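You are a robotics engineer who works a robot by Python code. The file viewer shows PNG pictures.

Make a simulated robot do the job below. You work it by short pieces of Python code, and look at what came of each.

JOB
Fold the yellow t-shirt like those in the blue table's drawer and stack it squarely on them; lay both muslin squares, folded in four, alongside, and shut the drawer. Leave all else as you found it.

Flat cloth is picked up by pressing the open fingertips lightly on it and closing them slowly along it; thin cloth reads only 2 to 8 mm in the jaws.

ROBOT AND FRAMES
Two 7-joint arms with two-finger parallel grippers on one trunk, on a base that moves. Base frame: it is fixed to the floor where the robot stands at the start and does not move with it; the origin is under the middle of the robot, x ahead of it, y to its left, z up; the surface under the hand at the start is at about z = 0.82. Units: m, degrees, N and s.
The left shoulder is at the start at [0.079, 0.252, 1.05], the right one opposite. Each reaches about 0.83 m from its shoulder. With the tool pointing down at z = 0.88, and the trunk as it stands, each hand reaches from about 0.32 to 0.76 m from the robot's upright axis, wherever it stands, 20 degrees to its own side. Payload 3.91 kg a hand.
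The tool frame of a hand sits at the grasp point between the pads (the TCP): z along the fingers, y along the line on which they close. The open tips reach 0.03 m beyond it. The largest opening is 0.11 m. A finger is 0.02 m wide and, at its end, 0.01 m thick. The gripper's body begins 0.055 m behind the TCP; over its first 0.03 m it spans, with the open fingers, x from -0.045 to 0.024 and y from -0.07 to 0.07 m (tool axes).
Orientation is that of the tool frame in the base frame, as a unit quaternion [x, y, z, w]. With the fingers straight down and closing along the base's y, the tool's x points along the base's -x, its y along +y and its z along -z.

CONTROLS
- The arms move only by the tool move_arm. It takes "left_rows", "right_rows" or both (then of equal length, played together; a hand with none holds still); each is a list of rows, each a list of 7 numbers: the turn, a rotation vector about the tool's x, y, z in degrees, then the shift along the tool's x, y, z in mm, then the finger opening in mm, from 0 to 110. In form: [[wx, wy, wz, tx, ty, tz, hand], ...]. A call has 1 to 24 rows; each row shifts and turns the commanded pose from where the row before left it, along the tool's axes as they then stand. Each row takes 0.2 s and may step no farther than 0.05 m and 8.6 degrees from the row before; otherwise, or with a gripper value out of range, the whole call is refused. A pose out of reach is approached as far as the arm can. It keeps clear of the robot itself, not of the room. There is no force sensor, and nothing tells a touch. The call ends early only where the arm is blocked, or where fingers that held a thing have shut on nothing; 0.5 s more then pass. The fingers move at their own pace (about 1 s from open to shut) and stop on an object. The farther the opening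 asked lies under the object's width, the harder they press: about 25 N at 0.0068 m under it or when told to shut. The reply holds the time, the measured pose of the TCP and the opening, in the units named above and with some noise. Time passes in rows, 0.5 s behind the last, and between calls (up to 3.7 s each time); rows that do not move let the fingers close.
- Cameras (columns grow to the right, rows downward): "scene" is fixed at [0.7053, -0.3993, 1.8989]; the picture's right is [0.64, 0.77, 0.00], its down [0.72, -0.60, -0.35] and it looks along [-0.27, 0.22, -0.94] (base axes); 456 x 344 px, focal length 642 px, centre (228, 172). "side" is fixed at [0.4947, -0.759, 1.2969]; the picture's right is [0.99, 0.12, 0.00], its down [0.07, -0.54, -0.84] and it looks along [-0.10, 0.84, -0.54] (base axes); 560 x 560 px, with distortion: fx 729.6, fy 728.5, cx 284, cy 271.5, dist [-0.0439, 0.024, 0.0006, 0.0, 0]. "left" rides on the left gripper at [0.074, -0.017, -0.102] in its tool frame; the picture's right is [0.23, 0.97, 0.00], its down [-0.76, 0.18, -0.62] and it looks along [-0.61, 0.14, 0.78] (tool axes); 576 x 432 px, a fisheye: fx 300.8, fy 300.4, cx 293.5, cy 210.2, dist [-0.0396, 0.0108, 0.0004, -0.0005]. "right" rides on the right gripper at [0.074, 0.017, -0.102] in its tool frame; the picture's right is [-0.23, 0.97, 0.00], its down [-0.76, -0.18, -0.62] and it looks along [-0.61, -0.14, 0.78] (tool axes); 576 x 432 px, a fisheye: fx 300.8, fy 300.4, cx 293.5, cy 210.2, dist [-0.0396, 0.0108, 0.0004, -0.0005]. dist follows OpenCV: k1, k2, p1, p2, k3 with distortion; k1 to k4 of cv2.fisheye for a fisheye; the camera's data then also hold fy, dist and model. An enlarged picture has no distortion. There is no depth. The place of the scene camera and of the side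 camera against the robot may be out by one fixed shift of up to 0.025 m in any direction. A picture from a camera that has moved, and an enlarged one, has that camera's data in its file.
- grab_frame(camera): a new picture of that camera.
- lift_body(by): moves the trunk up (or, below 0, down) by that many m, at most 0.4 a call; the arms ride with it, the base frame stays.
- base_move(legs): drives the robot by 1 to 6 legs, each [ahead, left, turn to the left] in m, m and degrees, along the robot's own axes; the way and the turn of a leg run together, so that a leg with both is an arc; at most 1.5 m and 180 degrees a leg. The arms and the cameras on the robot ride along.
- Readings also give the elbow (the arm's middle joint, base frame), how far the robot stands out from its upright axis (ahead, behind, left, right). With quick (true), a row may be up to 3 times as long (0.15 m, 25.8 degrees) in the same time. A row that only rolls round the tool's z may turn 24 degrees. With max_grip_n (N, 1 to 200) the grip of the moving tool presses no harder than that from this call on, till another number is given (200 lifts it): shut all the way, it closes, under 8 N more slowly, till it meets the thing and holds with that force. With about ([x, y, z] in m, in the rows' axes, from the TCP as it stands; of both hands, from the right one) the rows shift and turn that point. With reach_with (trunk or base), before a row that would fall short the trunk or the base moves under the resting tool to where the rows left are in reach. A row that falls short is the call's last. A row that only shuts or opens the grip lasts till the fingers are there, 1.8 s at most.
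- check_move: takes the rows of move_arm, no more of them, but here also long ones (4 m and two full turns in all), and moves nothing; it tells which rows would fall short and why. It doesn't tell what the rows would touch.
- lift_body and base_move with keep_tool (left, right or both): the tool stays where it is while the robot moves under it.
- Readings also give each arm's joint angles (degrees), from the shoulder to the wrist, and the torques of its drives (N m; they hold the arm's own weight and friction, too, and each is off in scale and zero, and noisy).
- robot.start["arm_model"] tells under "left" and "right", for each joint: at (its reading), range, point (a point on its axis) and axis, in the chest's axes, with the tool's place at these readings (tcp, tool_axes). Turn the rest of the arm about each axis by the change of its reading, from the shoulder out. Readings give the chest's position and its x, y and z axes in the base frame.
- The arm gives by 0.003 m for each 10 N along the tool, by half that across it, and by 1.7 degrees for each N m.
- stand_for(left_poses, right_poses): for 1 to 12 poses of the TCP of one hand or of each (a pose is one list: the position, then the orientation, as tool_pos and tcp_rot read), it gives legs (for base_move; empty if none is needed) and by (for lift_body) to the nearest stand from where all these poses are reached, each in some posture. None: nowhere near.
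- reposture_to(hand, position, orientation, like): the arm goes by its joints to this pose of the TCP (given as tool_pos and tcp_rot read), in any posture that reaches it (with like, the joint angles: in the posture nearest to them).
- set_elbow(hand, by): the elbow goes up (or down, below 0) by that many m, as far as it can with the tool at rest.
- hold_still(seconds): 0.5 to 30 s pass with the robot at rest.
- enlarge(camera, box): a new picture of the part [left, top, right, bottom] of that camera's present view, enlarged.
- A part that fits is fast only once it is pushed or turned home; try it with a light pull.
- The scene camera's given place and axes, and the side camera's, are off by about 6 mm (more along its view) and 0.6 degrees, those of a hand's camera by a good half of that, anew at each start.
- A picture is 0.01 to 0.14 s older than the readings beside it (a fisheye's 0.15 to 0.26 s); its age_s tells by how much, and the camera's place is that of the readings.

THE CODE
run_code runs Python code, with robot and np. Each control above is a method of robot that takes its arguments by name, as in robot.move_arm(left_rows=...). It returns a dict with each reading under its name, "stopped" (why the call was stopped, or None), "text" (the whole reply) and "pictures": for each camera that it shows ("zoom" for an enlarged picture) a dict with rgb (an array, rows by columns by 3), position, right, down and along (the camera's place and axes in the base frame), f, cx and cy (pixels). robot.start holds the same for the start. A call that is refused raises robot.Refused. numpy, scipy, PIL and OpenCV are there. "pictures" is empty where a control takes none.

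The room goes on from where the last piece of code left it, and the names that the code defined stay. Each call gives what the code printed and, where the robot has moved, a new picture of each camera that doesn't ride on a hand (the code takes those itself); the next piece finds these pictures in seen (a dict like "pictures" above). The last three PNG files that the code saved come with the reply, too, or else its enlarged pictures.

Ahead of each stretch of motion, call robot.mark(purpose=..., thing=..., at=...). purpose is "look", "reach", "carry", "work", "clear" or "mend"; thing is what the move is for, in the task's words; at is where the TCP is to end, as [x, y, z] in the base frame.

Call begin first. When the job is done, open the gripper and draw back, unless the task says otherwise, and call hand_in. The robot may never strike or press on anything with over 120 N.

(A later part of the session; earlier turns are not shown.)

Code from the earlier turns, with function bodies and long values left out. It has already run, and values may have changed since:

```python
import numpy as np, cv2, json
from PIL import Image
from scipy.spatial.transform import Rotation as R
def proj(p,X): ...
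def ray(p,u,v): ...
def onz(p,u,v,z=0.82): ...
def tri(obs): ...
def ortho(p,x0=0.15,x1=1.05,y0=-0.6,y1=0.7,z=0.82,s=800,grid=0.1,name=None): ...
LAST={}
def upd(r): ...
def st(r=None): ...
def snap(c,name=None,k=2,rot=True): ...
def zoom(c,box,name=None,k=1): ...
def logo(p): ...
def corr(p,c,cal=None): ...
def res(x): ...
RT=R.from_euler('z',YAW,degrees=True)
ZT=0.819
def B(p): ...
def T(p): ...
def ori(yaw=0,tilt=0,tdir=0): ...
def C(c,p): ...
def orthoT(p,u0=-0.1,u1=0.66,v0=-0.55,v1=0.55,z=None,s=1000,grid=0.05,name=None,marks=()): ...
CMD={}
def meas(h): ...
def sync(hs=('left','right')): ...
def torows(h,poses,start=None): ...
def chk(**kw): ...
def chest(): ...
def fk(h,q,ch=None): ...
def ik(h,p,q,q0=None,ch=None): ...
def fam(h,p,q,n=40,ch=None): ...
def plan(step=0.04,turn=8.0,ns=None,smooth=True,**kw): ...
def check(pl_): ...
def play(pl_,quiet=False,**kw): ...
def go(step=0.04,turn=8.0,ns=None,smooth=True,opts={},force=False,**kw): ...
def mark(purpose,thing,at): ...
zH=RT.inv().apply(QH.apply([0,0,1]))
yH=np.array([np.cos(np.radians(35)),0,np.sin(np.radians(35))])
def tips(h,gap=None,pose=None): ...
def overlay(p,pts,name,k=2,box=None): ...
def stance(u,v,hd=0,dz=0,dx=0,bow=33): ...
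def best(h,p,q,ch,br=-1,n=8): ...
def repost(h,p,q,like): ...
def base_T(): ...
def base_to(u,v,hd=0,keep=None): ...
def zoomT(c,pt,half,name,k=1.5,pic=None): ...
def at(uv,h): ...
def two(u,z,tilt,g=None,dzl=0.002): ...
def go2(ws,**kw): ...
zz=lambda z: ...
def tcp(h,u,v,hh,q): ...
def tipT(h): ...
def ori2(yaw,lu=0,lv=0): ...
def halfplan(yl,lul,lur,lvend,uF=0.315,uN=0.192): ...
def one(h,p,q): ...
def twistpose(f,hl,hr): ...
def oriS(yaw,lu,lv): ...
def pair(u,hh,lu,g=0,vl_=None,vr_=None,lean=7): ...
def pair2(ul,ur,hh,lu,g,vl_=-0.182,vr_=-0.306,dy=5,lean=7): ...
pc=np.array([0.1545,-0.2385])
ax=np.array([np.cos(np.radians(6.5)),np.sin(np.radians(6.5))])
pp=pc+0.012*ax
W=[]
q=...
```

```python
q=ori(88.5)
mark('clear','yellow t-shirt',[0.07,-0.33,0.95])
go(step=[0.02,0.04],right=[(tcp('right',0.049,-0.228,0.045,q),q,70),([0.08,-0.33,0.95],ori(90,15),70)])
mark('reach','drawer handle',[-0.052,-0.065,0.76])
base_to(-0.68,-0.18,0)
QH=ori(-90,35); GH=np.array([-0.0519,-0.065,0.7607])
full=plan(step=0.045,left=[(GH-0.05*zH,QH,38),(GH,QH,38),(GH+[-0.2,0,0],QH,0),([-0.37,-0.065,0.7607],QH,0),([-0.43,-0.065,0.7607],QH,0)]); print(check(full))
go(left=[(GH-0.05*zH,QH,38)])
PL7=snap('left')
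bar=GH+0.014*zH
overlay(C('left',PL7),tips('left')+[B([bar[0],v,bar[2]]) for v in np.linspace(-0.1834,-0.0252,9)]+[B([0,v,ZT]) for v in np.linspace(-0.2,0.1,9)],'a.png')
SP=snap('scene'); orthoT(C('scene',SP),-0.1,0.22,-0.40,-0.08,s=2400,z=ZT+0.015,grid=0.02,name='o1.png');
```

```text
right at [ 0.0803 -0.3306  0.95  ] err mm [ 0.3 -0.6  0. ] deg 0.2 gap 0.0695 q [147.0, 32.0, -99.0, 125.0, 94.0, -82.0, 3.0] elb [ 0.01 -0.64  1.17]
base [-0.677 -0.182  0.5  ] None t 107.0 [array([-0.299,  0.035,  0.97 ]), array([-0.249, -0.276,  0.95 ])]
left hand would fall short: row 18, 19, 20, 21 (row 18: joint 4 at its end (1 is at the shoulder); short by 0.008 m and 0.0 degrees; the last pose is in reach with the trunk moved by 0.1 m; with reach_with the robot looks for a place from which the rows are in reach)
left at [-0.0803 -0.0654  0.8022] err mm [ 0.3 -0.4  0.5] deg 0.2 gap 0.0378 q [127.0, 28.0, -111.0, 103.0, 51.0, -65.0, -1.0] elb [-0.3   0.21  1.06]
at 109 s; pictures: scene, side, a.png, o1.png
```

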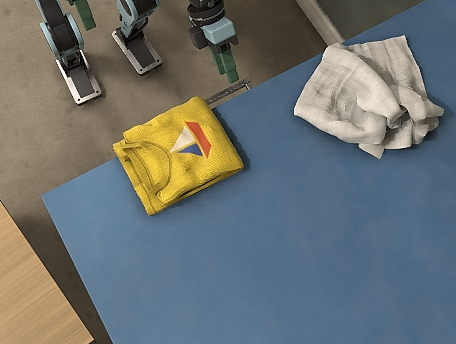

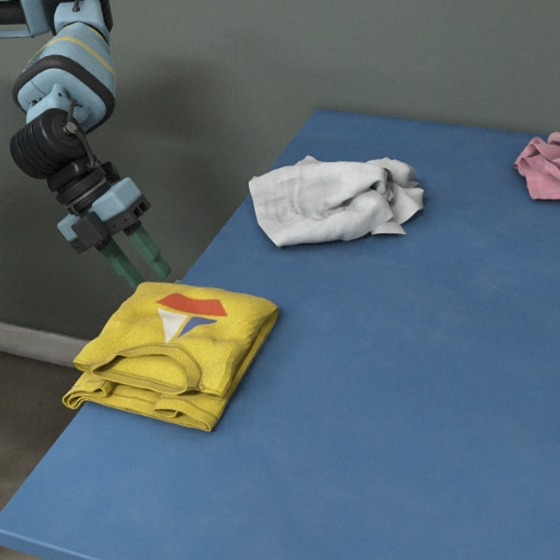

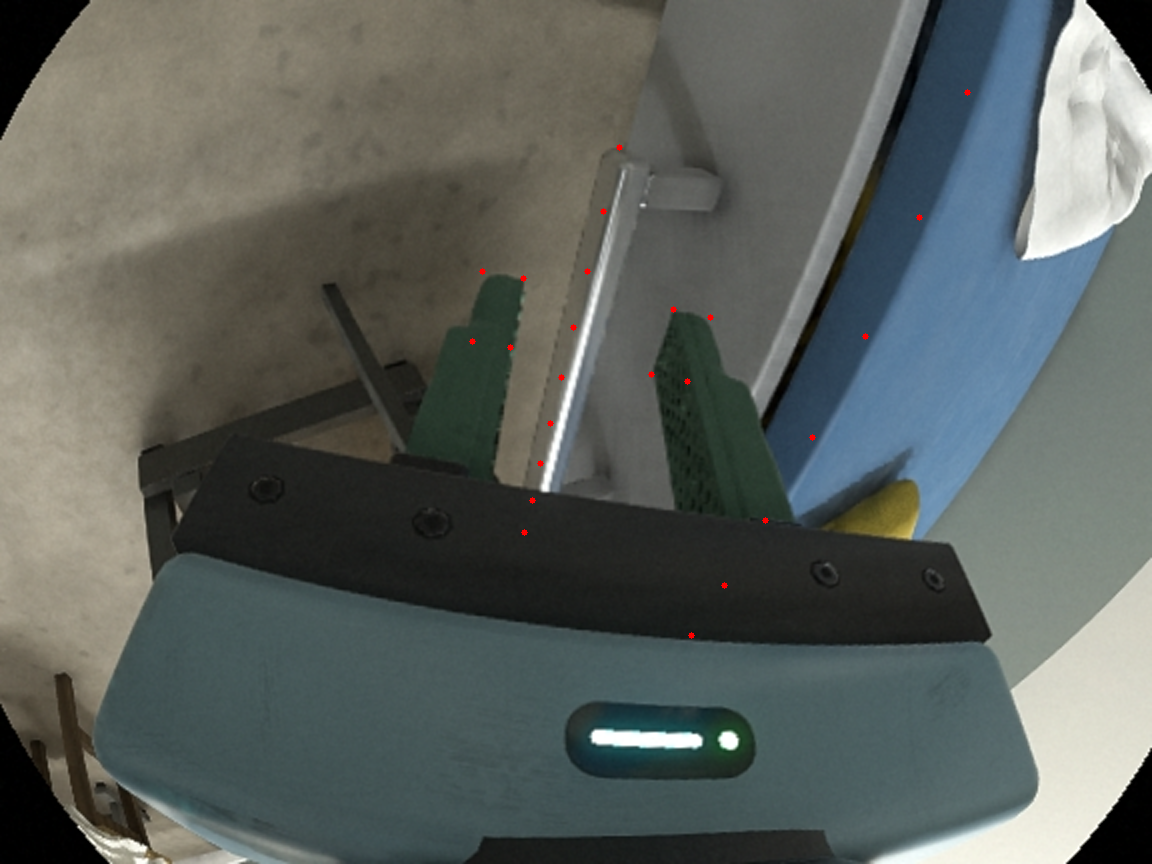

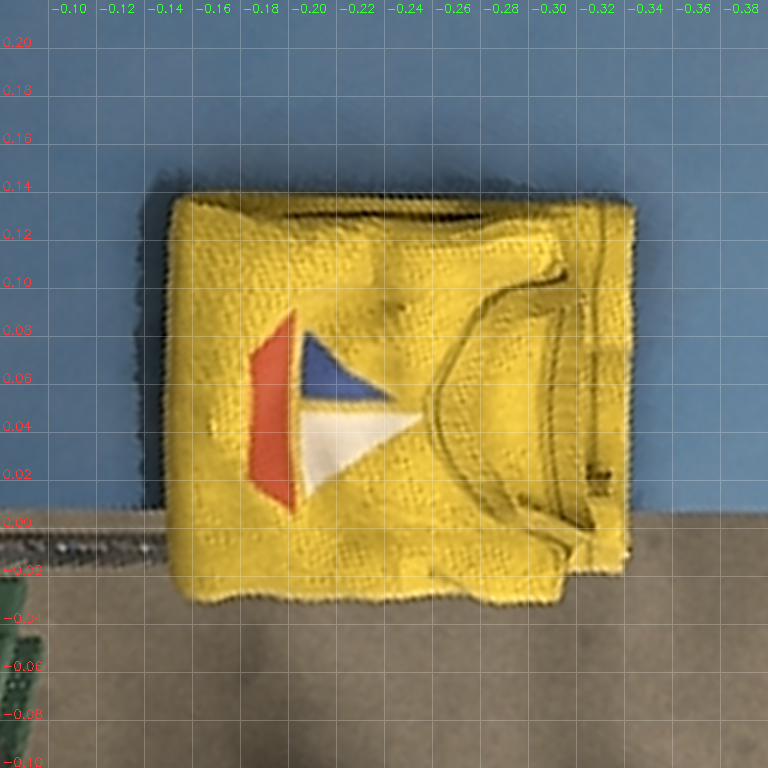

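```python
GH=GH+0.002*yH
bar=GH+0.014*zH
def hpose(ub,tilt,v=-0.065):
    q=ori(-90,tilt); return (np.array([ub,v,bar[2]])-0.014*RT.inv().apply(q.apply([0,0,1])),q,0)
def barpos():
    p,q=meas('left'); return T(p+q.apply([0,0,0.014]))
full=plan(step=0.045,left=[(GH,QH,38),hpose(-0.22,35),hpose(-0.365,20),hpose(-0.43,12)]); t=check(full); print(t)
if 'every' in t:
    mark('reach','drawer handle',GH)
    go(step=0.025,left=[(GH,QH,38),(None,None,0)],ns=[2,1])
    mark('work','open the drawer',hpose(-0.42,13)[0])
    go(step=[0.012,0.04,0.03,0.012],left=[hpose(bar[0]-0.02,35),hpose(-0.22,35),hpose(-0.365,20),hpose(-0.395,17)])
    print('bar',barpos(),'closed at about',-0.0363+0.008,LAST['left_joint torques'])
```

```text
left hand would fall short: row 11, 12, 13 (row 11: joint 4 at its end (1 is at the shoulder); short by 0.024 m and 2.0 degrees; the last pose is in reach with the trunk moved by 0.1 m; with reach_with the robot looks for a place from which the rows are in reach)
at 109 s; pictures: scene, side
```

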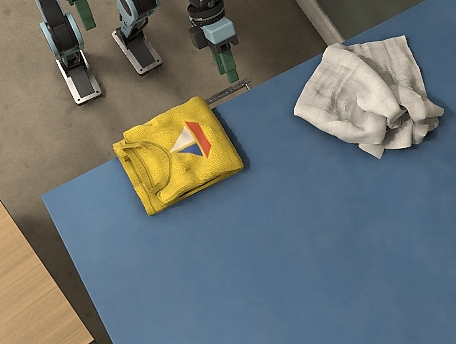

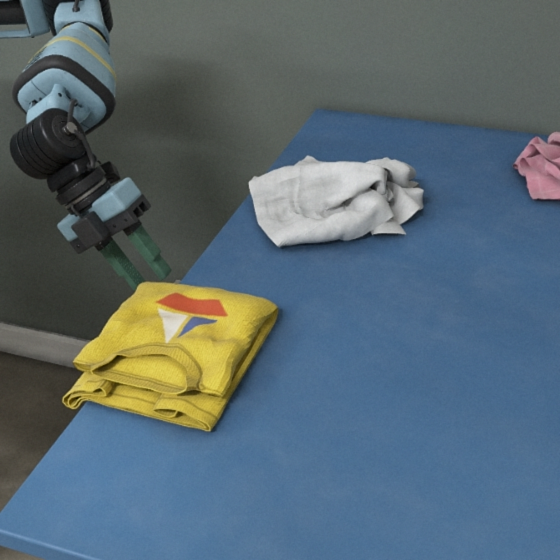

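```python
mark('reach','drawer handle',GH)
r=robot.lift_body(by=0.10,keep_tool='left'); upd(r); sync(); print(r.get('stopped'),T(LAST['chest position']),LAST['chest axes'],base_T(),T(meas('left')[0]),T(meas('right')[0]))
full=plan(step=0.045,left=[(GH,QH,38),hpose(-0.22,35),hpose(-0.365,24),hpose(-0.43,18)]); t=check(full); print(t)
if 'every' in t:
    go(step=0.025,left=[(GH,QH,38),(None,None,0)],ns=[2,1])
    mark('work','open the drawer',hpose(-0.42,19)[0])
    go(step=[0.012,0.04,0.03,0.012],left=[hpose(bar[0]-0.02,35),hpose(-0.22,35),hpose(-0.365,24),hpose(-0.395,21)])
    print('bar',barpos(),'closed at about',-0.0363+0.008,LAST['left_joint torques'])
```

```text
None [-0.63700935 -0.17933898  1.159     ] [[0.8895, -0.1544, -0.4301], [0.171, 0.9853, 0.0], [0.4237, -0.0735, 0.9028]] [-0.6772626  -0.18150139  0.5       ] [-0.08057373 -0.06550362  0.8002    ] [-0.24887772 -0.27532377  1.049     ]
every row is in reach
left at [-0.0521 -0.0651  0.7617] err mm [-1.8 -0.1 -0.1] deg 0.5 gap 0.0176 q [105.0, 18.0, -117.0, 78.0, 44.0, -50.0, -2.0] elb [-0.3   0.15  1.08]
left at [-0.3761 -0.0631  0.7643] err mm [23.9  1.9  0.9] deg 2.3 gap 0.0162 q [96.0, 27.0, -123.0, 135.0, 27.0, -88.0, 31.0] elb [-0.34  0.2   1.03]
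bar [-0.37053137 -0.06300326  0.75144278] closed at about -0.0283 [-4.95, -6.25, -3.65, 20.3, 6.84, 4.2, 0.38]
at 116 s; pictures: scene, side
```

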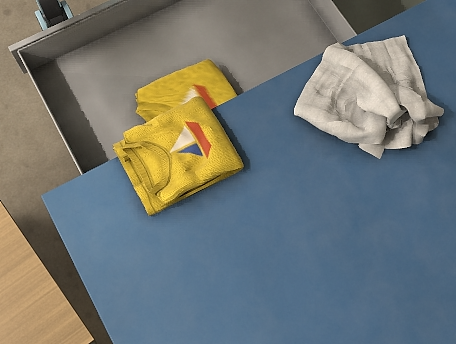

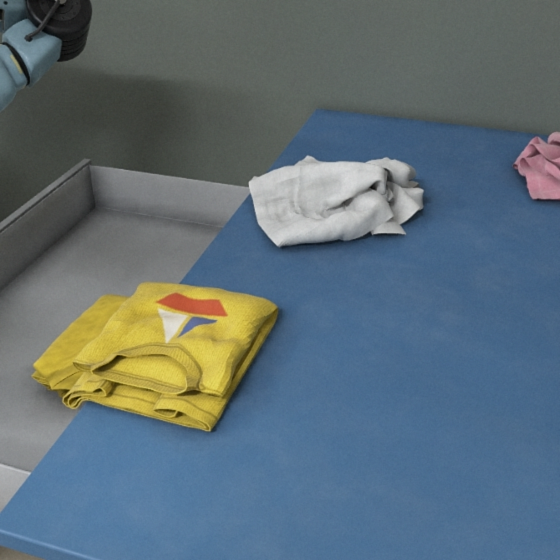

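```python
SD=snap('scene'); SD2=snap('side')
orthoT(C('scene',SD),-0.36,0.10,-0.45,0.25,s=1500,z=0.746,grid=0.02,name='o1.png')
p_,q_,_=hpose(-0.3695,21); z21=RT.inv().apply(q_.apply([0,0,1]))
def clamp(u,z,lu,g,dv=0,vl_=-0.172,vr_=-0.296,dy=0,du=0):
    Rz=RT*R.from_euler('z',dy,degrees=True)*RT.inv()
    a=Rz*oriS(-90,lu,-8); b=Rz*oriS(90,lu,8)
    return dict(left=(tcp('left',u+du,vl_+dv,z,a),a,g),right=(tcp('right',u-du,vr_+dv,z,b),b,g))
pre=clamp(-0.075,0.022,76,62)
Lw=[(p_,q_,0),(p_,q_,32),(p_-0.06*z21,q_,34),([-0.27,-0.11,0.92],ori(-90,48),55),pre['left']]
rp=T(CMD['right'][0]); Rw=[(None,None,None),(None,None,None),(None,None,None),([-0.21,-0.32,0.95],ori(90,48),62),pre['right']]
rest=[clamp(-0.004,0.010,80,62),clamp(-0.01,0.012,80,0,0.08),clamp(-0.116,-0.05,55,0,0.08)]
print(check(plan(step=0.045,left=Lw+[w['left'] for w in rest],right=Rw+[w['right'] for w in rest])))
mark('clear','drawer handle',p_-0.06*z21)
go(step=[0.015,0.02,0.03],left=Lw[:3],ns=[2,1,2])
mark('reach','yellow t-shirt',rest[0]['left'][0])
go(step=0.04,left=Lw[3:],right=Rw[3:])
PL7=snap('left','l.png'); PR7=snap('right','r.png')
```

```text
left hand would fall short: row 5 (row 5: joint 4 at its end (1 is at the shoulder); short by 0.024 m and 5.0 degrees; another posture of the arm reaches the last pose; with reach_with the robot looks for a place from which the rows are in reach)
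left at [-0.3967 -0.064   0.8214] err mm [-0.7  1.   1.9] deg 0.3 gap 0.0353 q [101.0, 28.0, -117.0, 144.0, 37.0, -93.0, 32.0] elb [-0.33  0.21  1.06]
NOT RUN: left hand would fall short: row 1 (row 1: joint 4 at its end (1 is at the shoulder); short by 0.031 m and 4.0 degrees; another posture of the arm reaches the last pose; with reach_with the robot looks for a place from which the rows are in reach)
at 118 s; pictures: scene, side, o1.png, l.png, r.png
```

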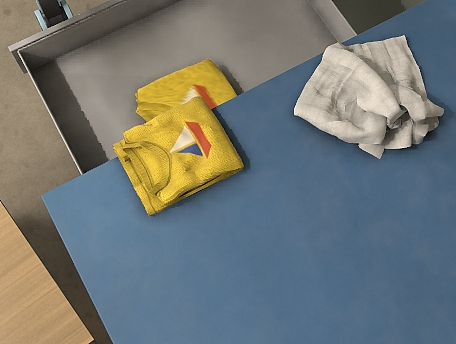

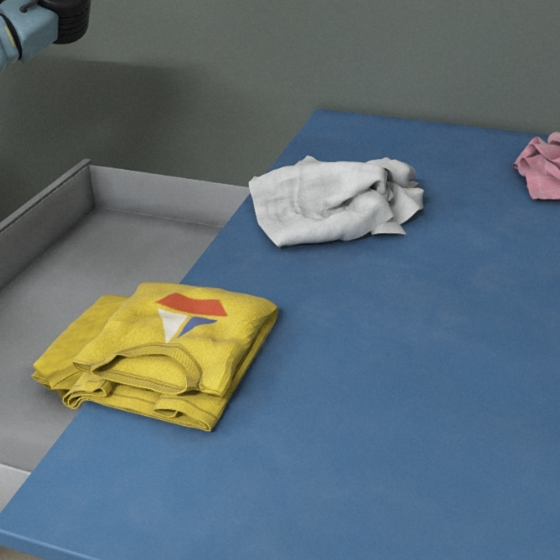

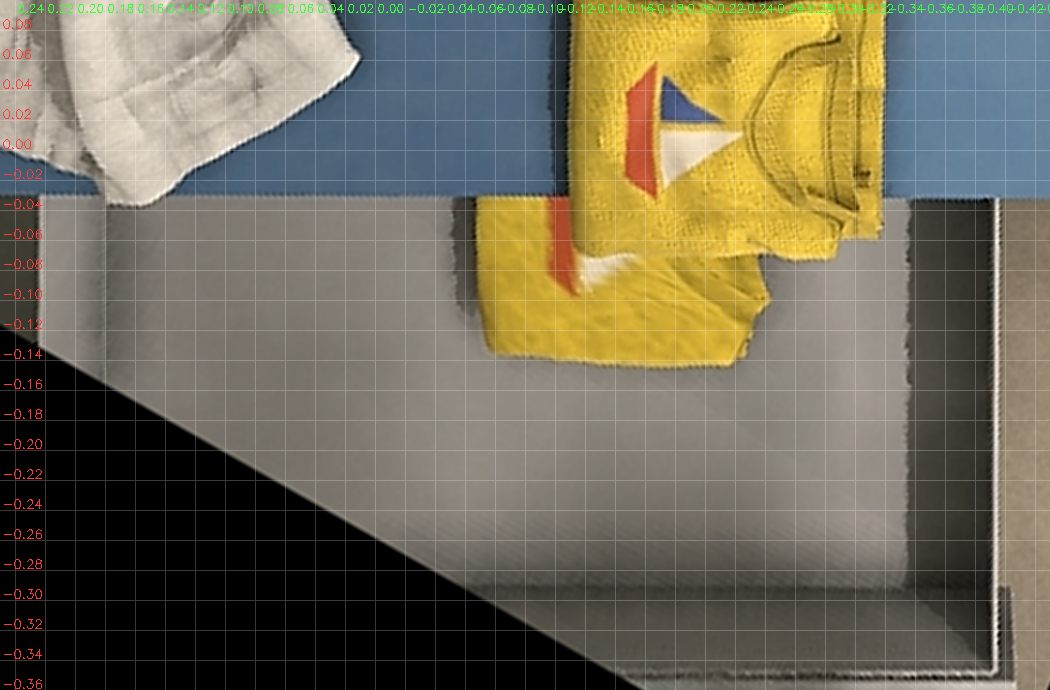

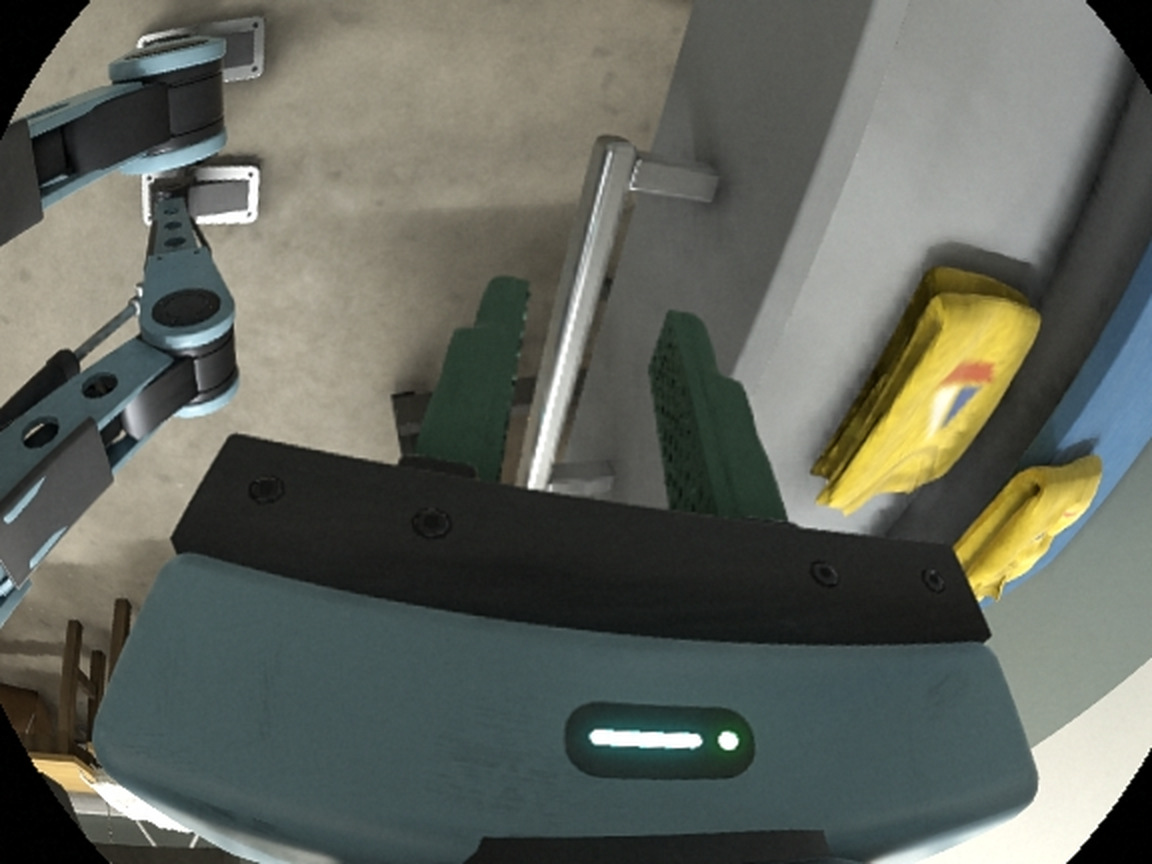

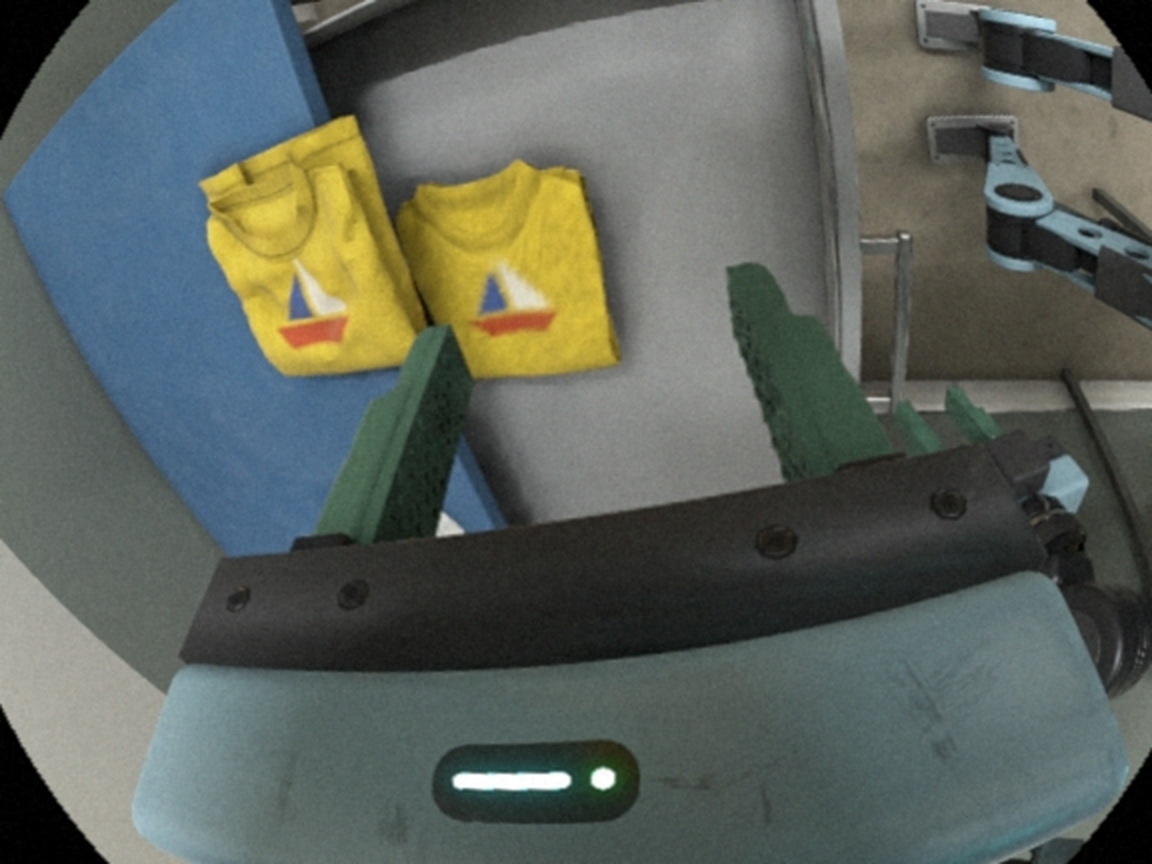

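```python
PRs=C('right',PR7); PLs=C('left',PL7)
a=orthoT(PRs,-0.2,0.16,-0.37,-0.03,s=1700,z=0.746,grid=0.02); b=orthoT(PRs,-0.2,0.16,-0.37,-0.03,s=1700,z=ZT+0.018,grid=0.02)
Image.fromarray(np.hstack([a,b])).save('o1.png')
print('stack logo hull corner',T(tri([(PRs,555/2,312/2),(C('scene',SD),*proj(C('scene',SD),B([-0.096,-0.135,0.746])))])[0]))
Lw=[([-0.378,-0.075,0.856],ori(-90,9),38),([-0.25,-0.12,0.915],ori(-90,38),55),pre['left']]
Rw=[([-0.24,-0.29,1.02],ori(90,22),66),([-0.20,-0.315,0.95],ori(90,46),62),pre['right']]
t=check(plan(step=0.045,left=Lw+[w['left'] for w in rest],right=Rw+[w['right'] for w in rest])); print(t)
if 'every' in t:
    go(step=0.04,left=Lw,right=Rw)
    PL7=snap('left','l.png'); PR7=snap('right','r.png')
```

```text
stack logo hull corner [-0.09558658 -0.13330574  0.74918831]
every row is in reach
left at [-0.1032 -0.1676  0.8551] err mm [0.6 0.2 1.1] deg 0.2 gap 0.0608 q [105.0, 11.0, -123.0, 97.0, -8.0, -79.0, 33.0] elb [-0.3   0.11  1.07]
right at [-0.1053 -0.3005  0.8516] err mm [-1.4 -0.3  0.7] deg 0.4 gap 0.0634 q [91.0, 36.0, -107.0, 107.0, -22.0, -69.0, 20.0] elb [-0.36 -0.6   1.02]
at 121 s; pictures: scene, side, o1.png, l.png, r.png
```

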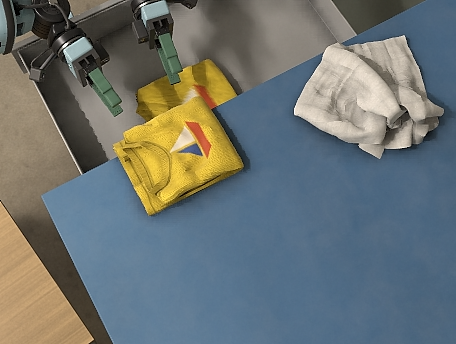

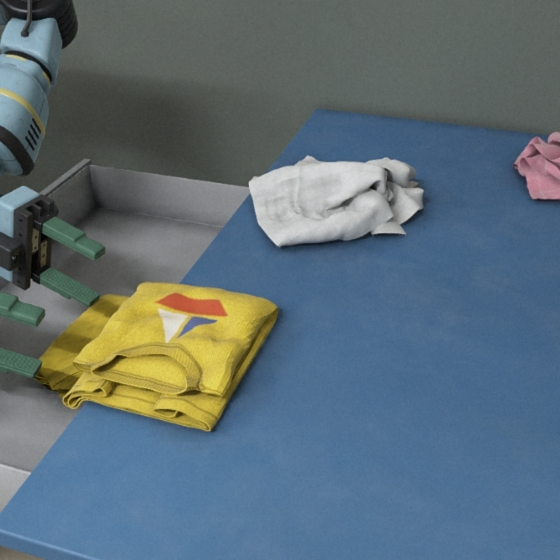

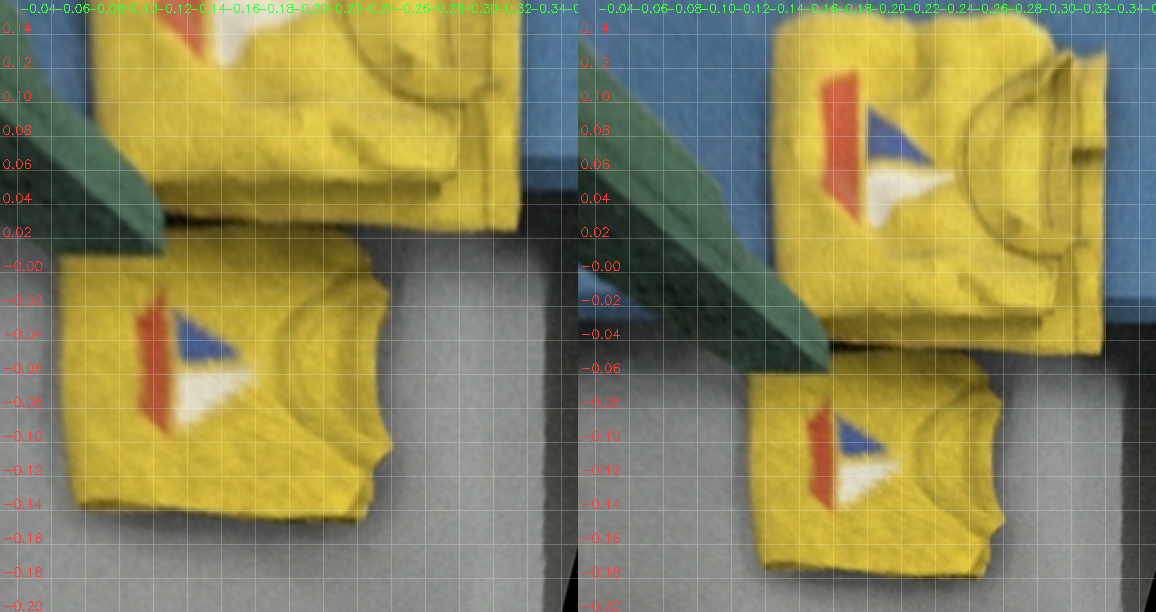

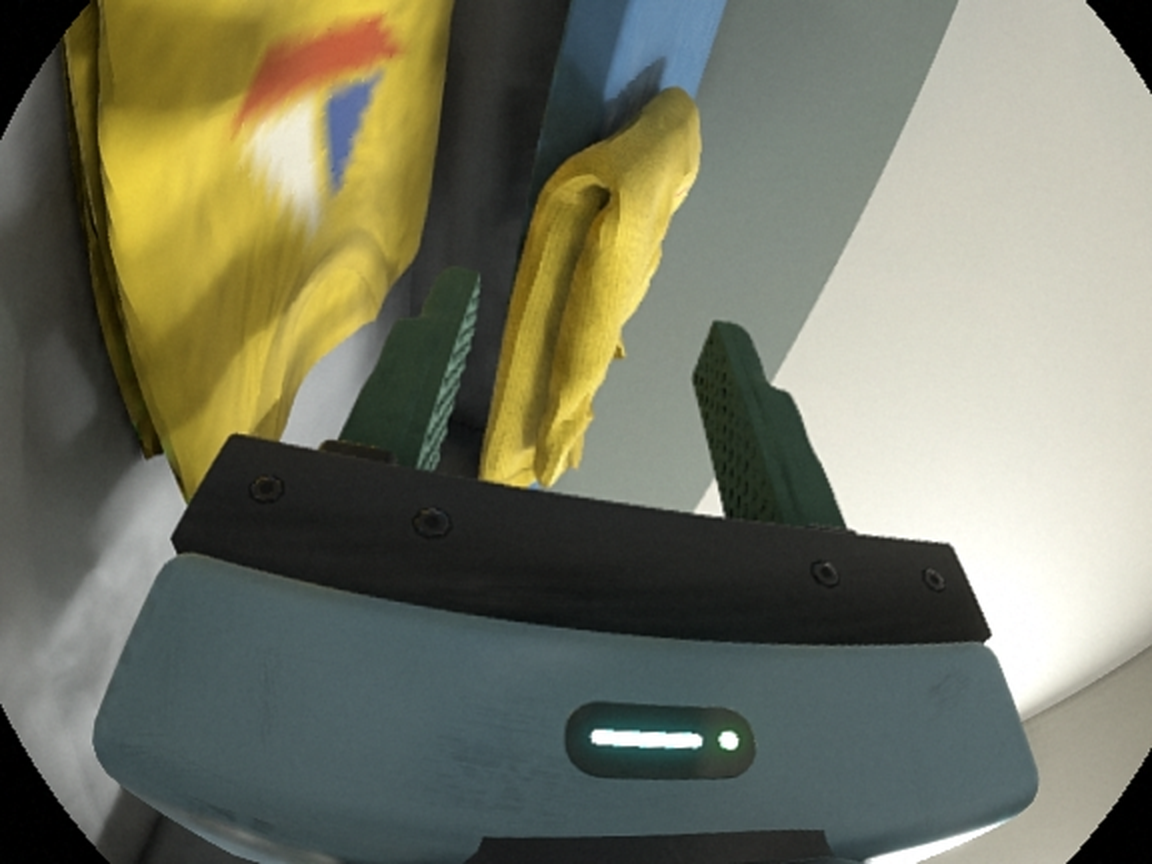

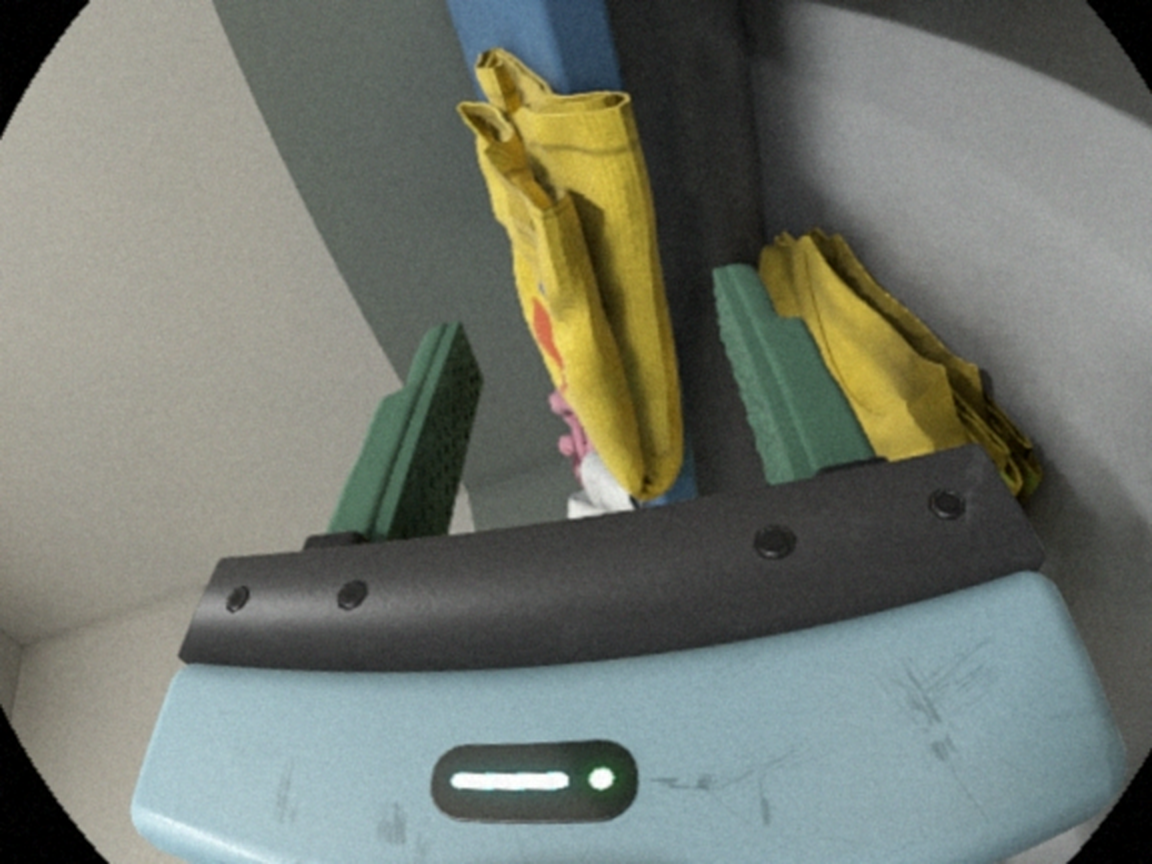

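```python
sd_=C('side',seen['side']); pr_=C('right',PR7); pl__=C('left',PL7)
print('hem corner',T(tri([(pr_,627/2,96/2),(sd_,63,403)])[0]).round(4),'shoulder',T(tri([(pr_,568/2,197/2),(sd_,75,360)])[0]).round(4),'fold corner',T(tri([(pr_,655/2,497/2),(pl__,575/2,170/2)])[0]).round(4))
print('table lower edge from left cam',[T(C('left',PL7)['position']+ray(pl__,u/2,v/2)*((0-T(pl__['position'])[0])/RT.inv().apply(ray(pl__,u/2,v/2))[0])).round(4) for u,v in((563,30),(622,30))])
w1=clamp(-0.035,0.008,79,62); w2=clamp(-0.004,0.005,80,58); w3=clamp(-0.004,0.006,80,0)
mark('reach','yellow t-shirt',w2['left'][0])
go2([w1,w2,w3,w3],step=[0.025,0.016,0.01,0.01],ns=[0,2,6,1])
PL7=snap('left','l.png'); PR7=snap('right','r.png')
```

```text
hem corner [-0.0292 -0.3394  0.8097] shoulder [-0.0286 -0.3103  0.8371] fold corner [-0.0272 -0.151   0.8297]
table lower edge from left cam [array([ 0.    , -0.1128,  0.8042]), array([ 0.    , -0.108 ,  0.8231])]
left at [-0.0321 -0.168   0.8365] err mm [ 1.1 -0.2  0.5] deg 0.1 gap 0.0083 q [102.0, 7.0, -123.0, 78.0, -12.0, -67.0, 37.0] elb [-0.3   0.09  1.05]
right at [-0.0339 -0.3004  0.8332] err mm [-0.7 -0.2  0.3] deg 0.2 gap 0.0086 q [91.0, 29.0, -106.0, 88.0, -28.0, -59.0, 27.0] elb [-0.34 -0.57  1.02]
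at 130 s; pictures: scene, side, l.png, r.png
```

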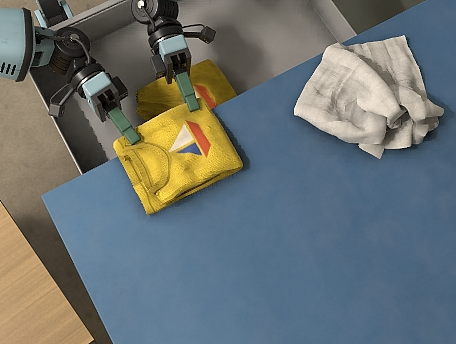

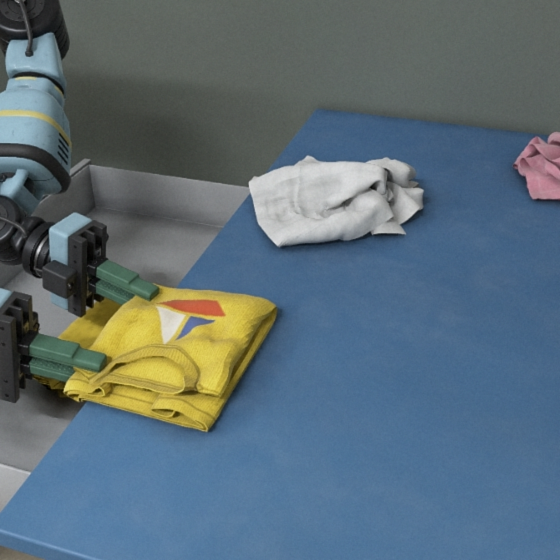

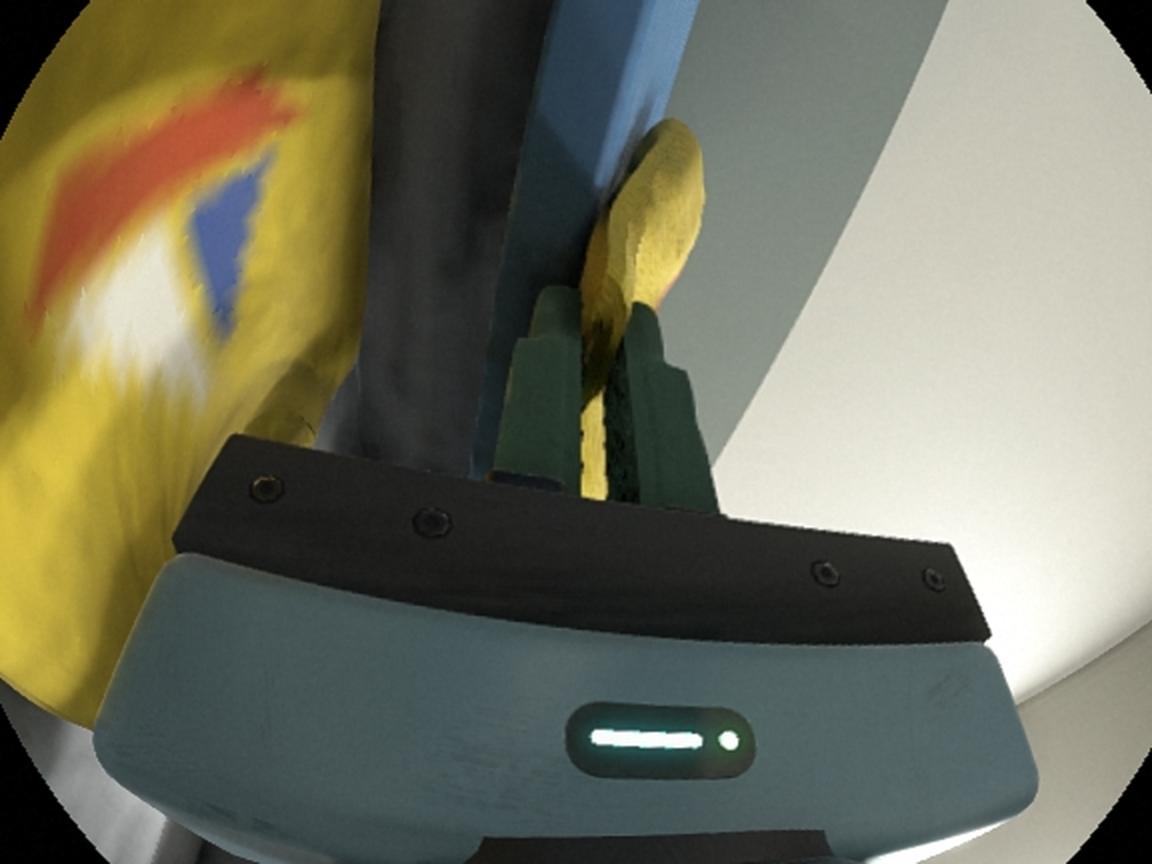

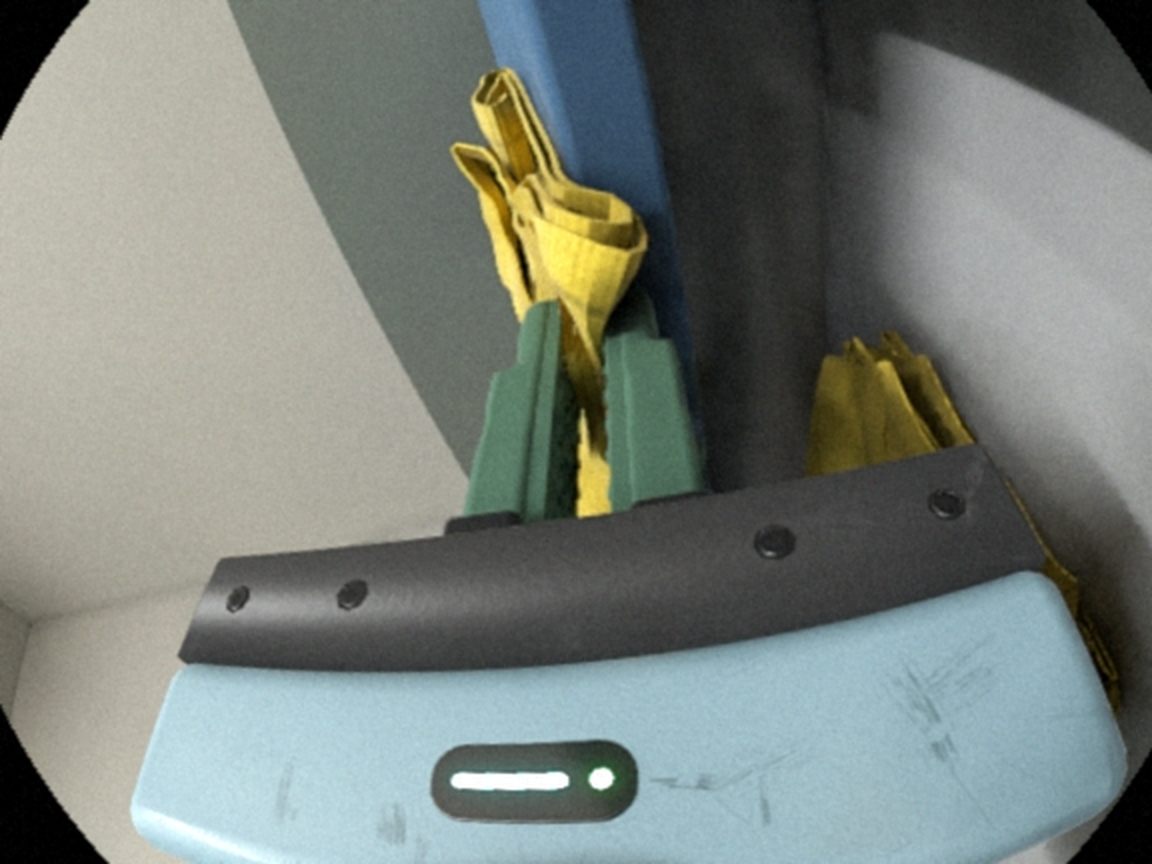

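```python
DV=0.083
ws=[clamp(-0.012,0.007,80,0,0.04),clamp(-0.035,0.006,78,0,DV-0.004),clamp(-0.078,-0.012,70,0,DV),clamp(-0.112,-0.046,61,0,DV)]
mark('carry','yellow t-shirt onto the stack',ws[-1]['left'][0])
go2(ws,step=[0.016,0.018,0.018,0.014])
z=zoom('side',[0,250,250,450],'z1.png',1.6)
PL7=snap('left','l.png'); PR7=snap('right','r.png')
```

```text
left at [-0.1377 -0.0843  0.7945] err mm [0.2 0.5 1.3] deg 0.4 gap 0.0079 q [103.0, 25.0, -124.0, 106.0, -4.0, -69.0, 32.0] elb [-0.32  0.19  1.07]
right at [-0.1392 -0.2169  0.7909] err mm [-1.2  0.3  0.8] deg 0.3 gap 0.0079 q [88.0, 22.0, -105.0, 101.0, -7.0, -72.0, 16.0] elb [-0.34 -0.53  0.99]
at 134 s; pictures: scene, side, z1.png, l.png, r.png
```

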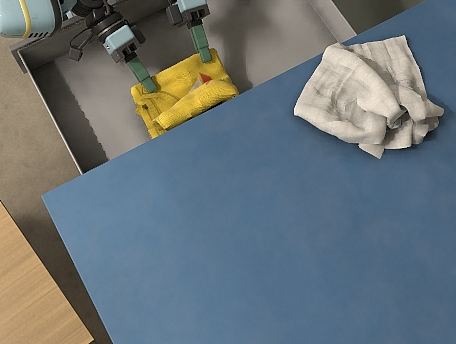

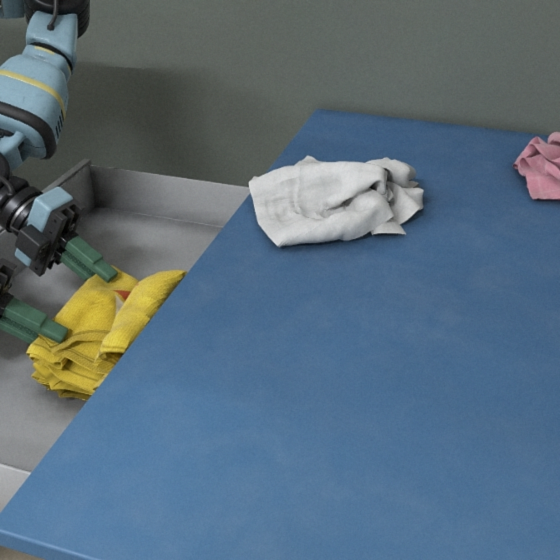

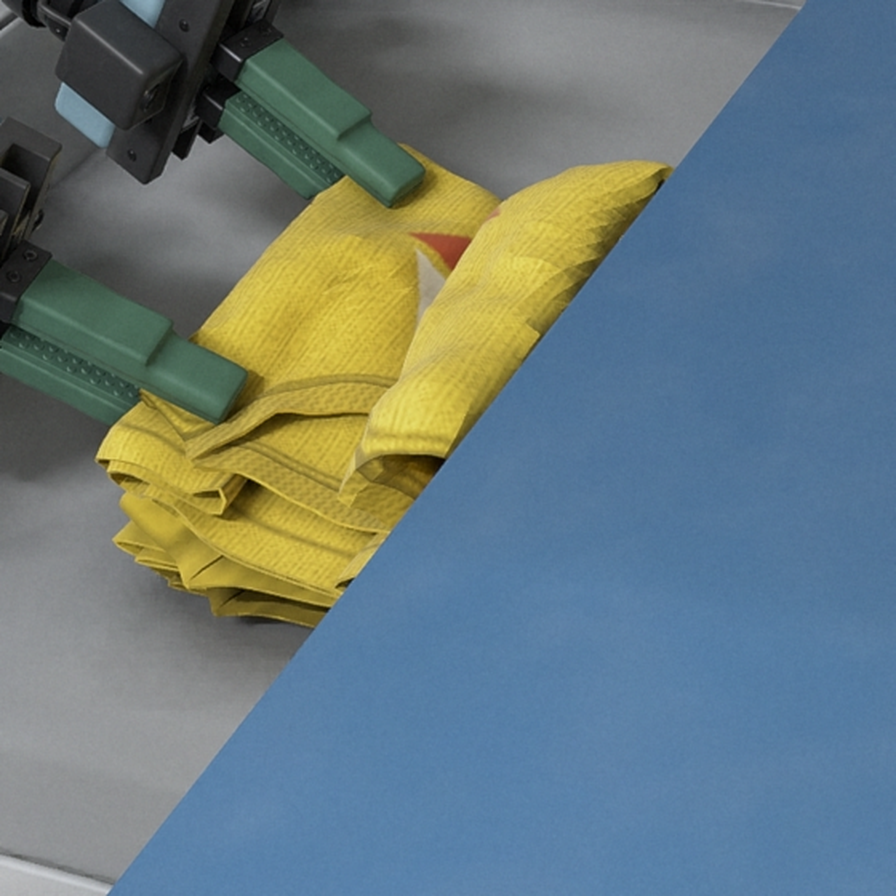

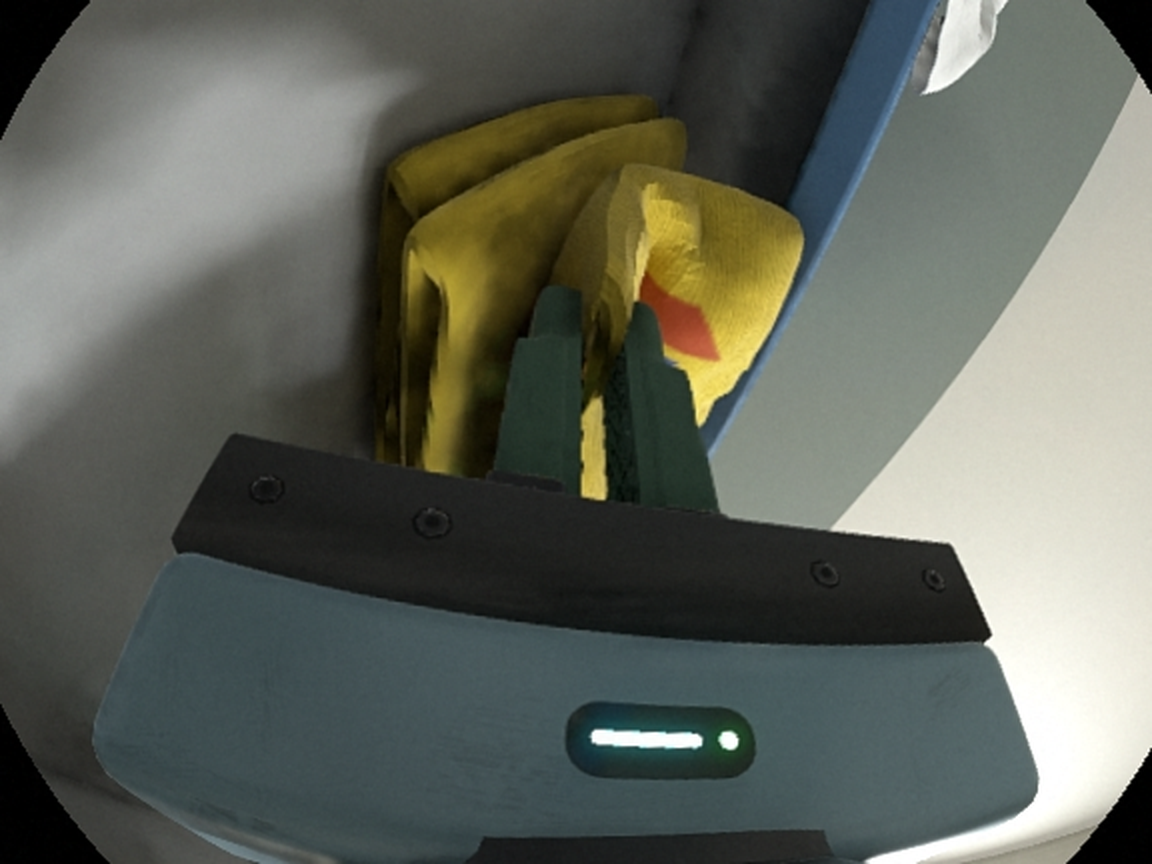

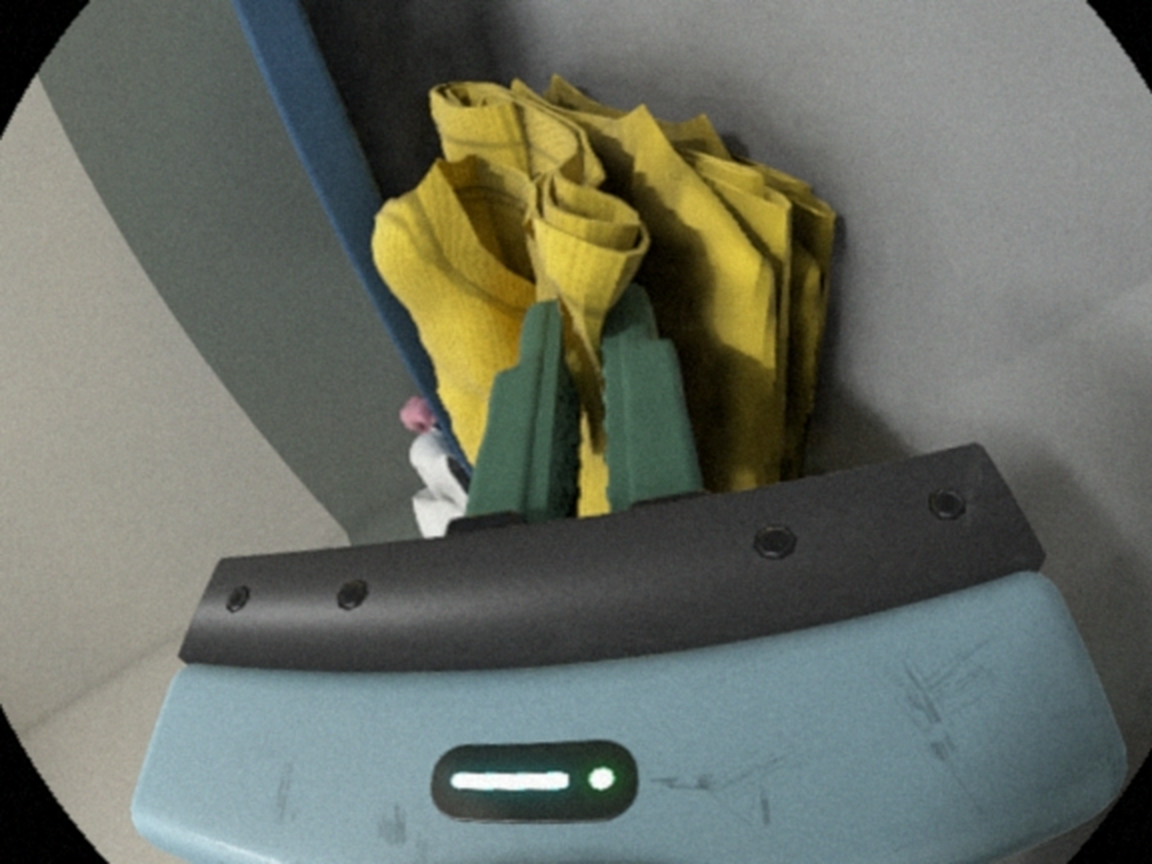

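```python
go2([clamp(-0.130,-0.053,61,0,DV)],step=0.005)
z=zoom('side',[0,250,250,450],'z1.png',1.6)
PL7=snap('left','l.png'); PR7=snap('right','r.png')
```

```text
left at [-0.1556 -0.0843  0.7876] err mm [0.4 0.5 1.4] deg 0.3 gap 0.0079 q [101.0, 25.0, -125.0, 108.0, -6.0, -72.0, 32.0] elb [-0.32  0.2   1.06]
right at [-0.1574 -0.2171  0.7835] err mm [-1.5  0.1  0.4] deg 0.2 gap 0.0079 q [86.0, 23.0, -106.0, 103.0, -9.0, -74.0, 16.0] elb [-0.34 -0.53  0.98]
at 135 s; pictures: scene, side, z1.png, l.png, r.png
```

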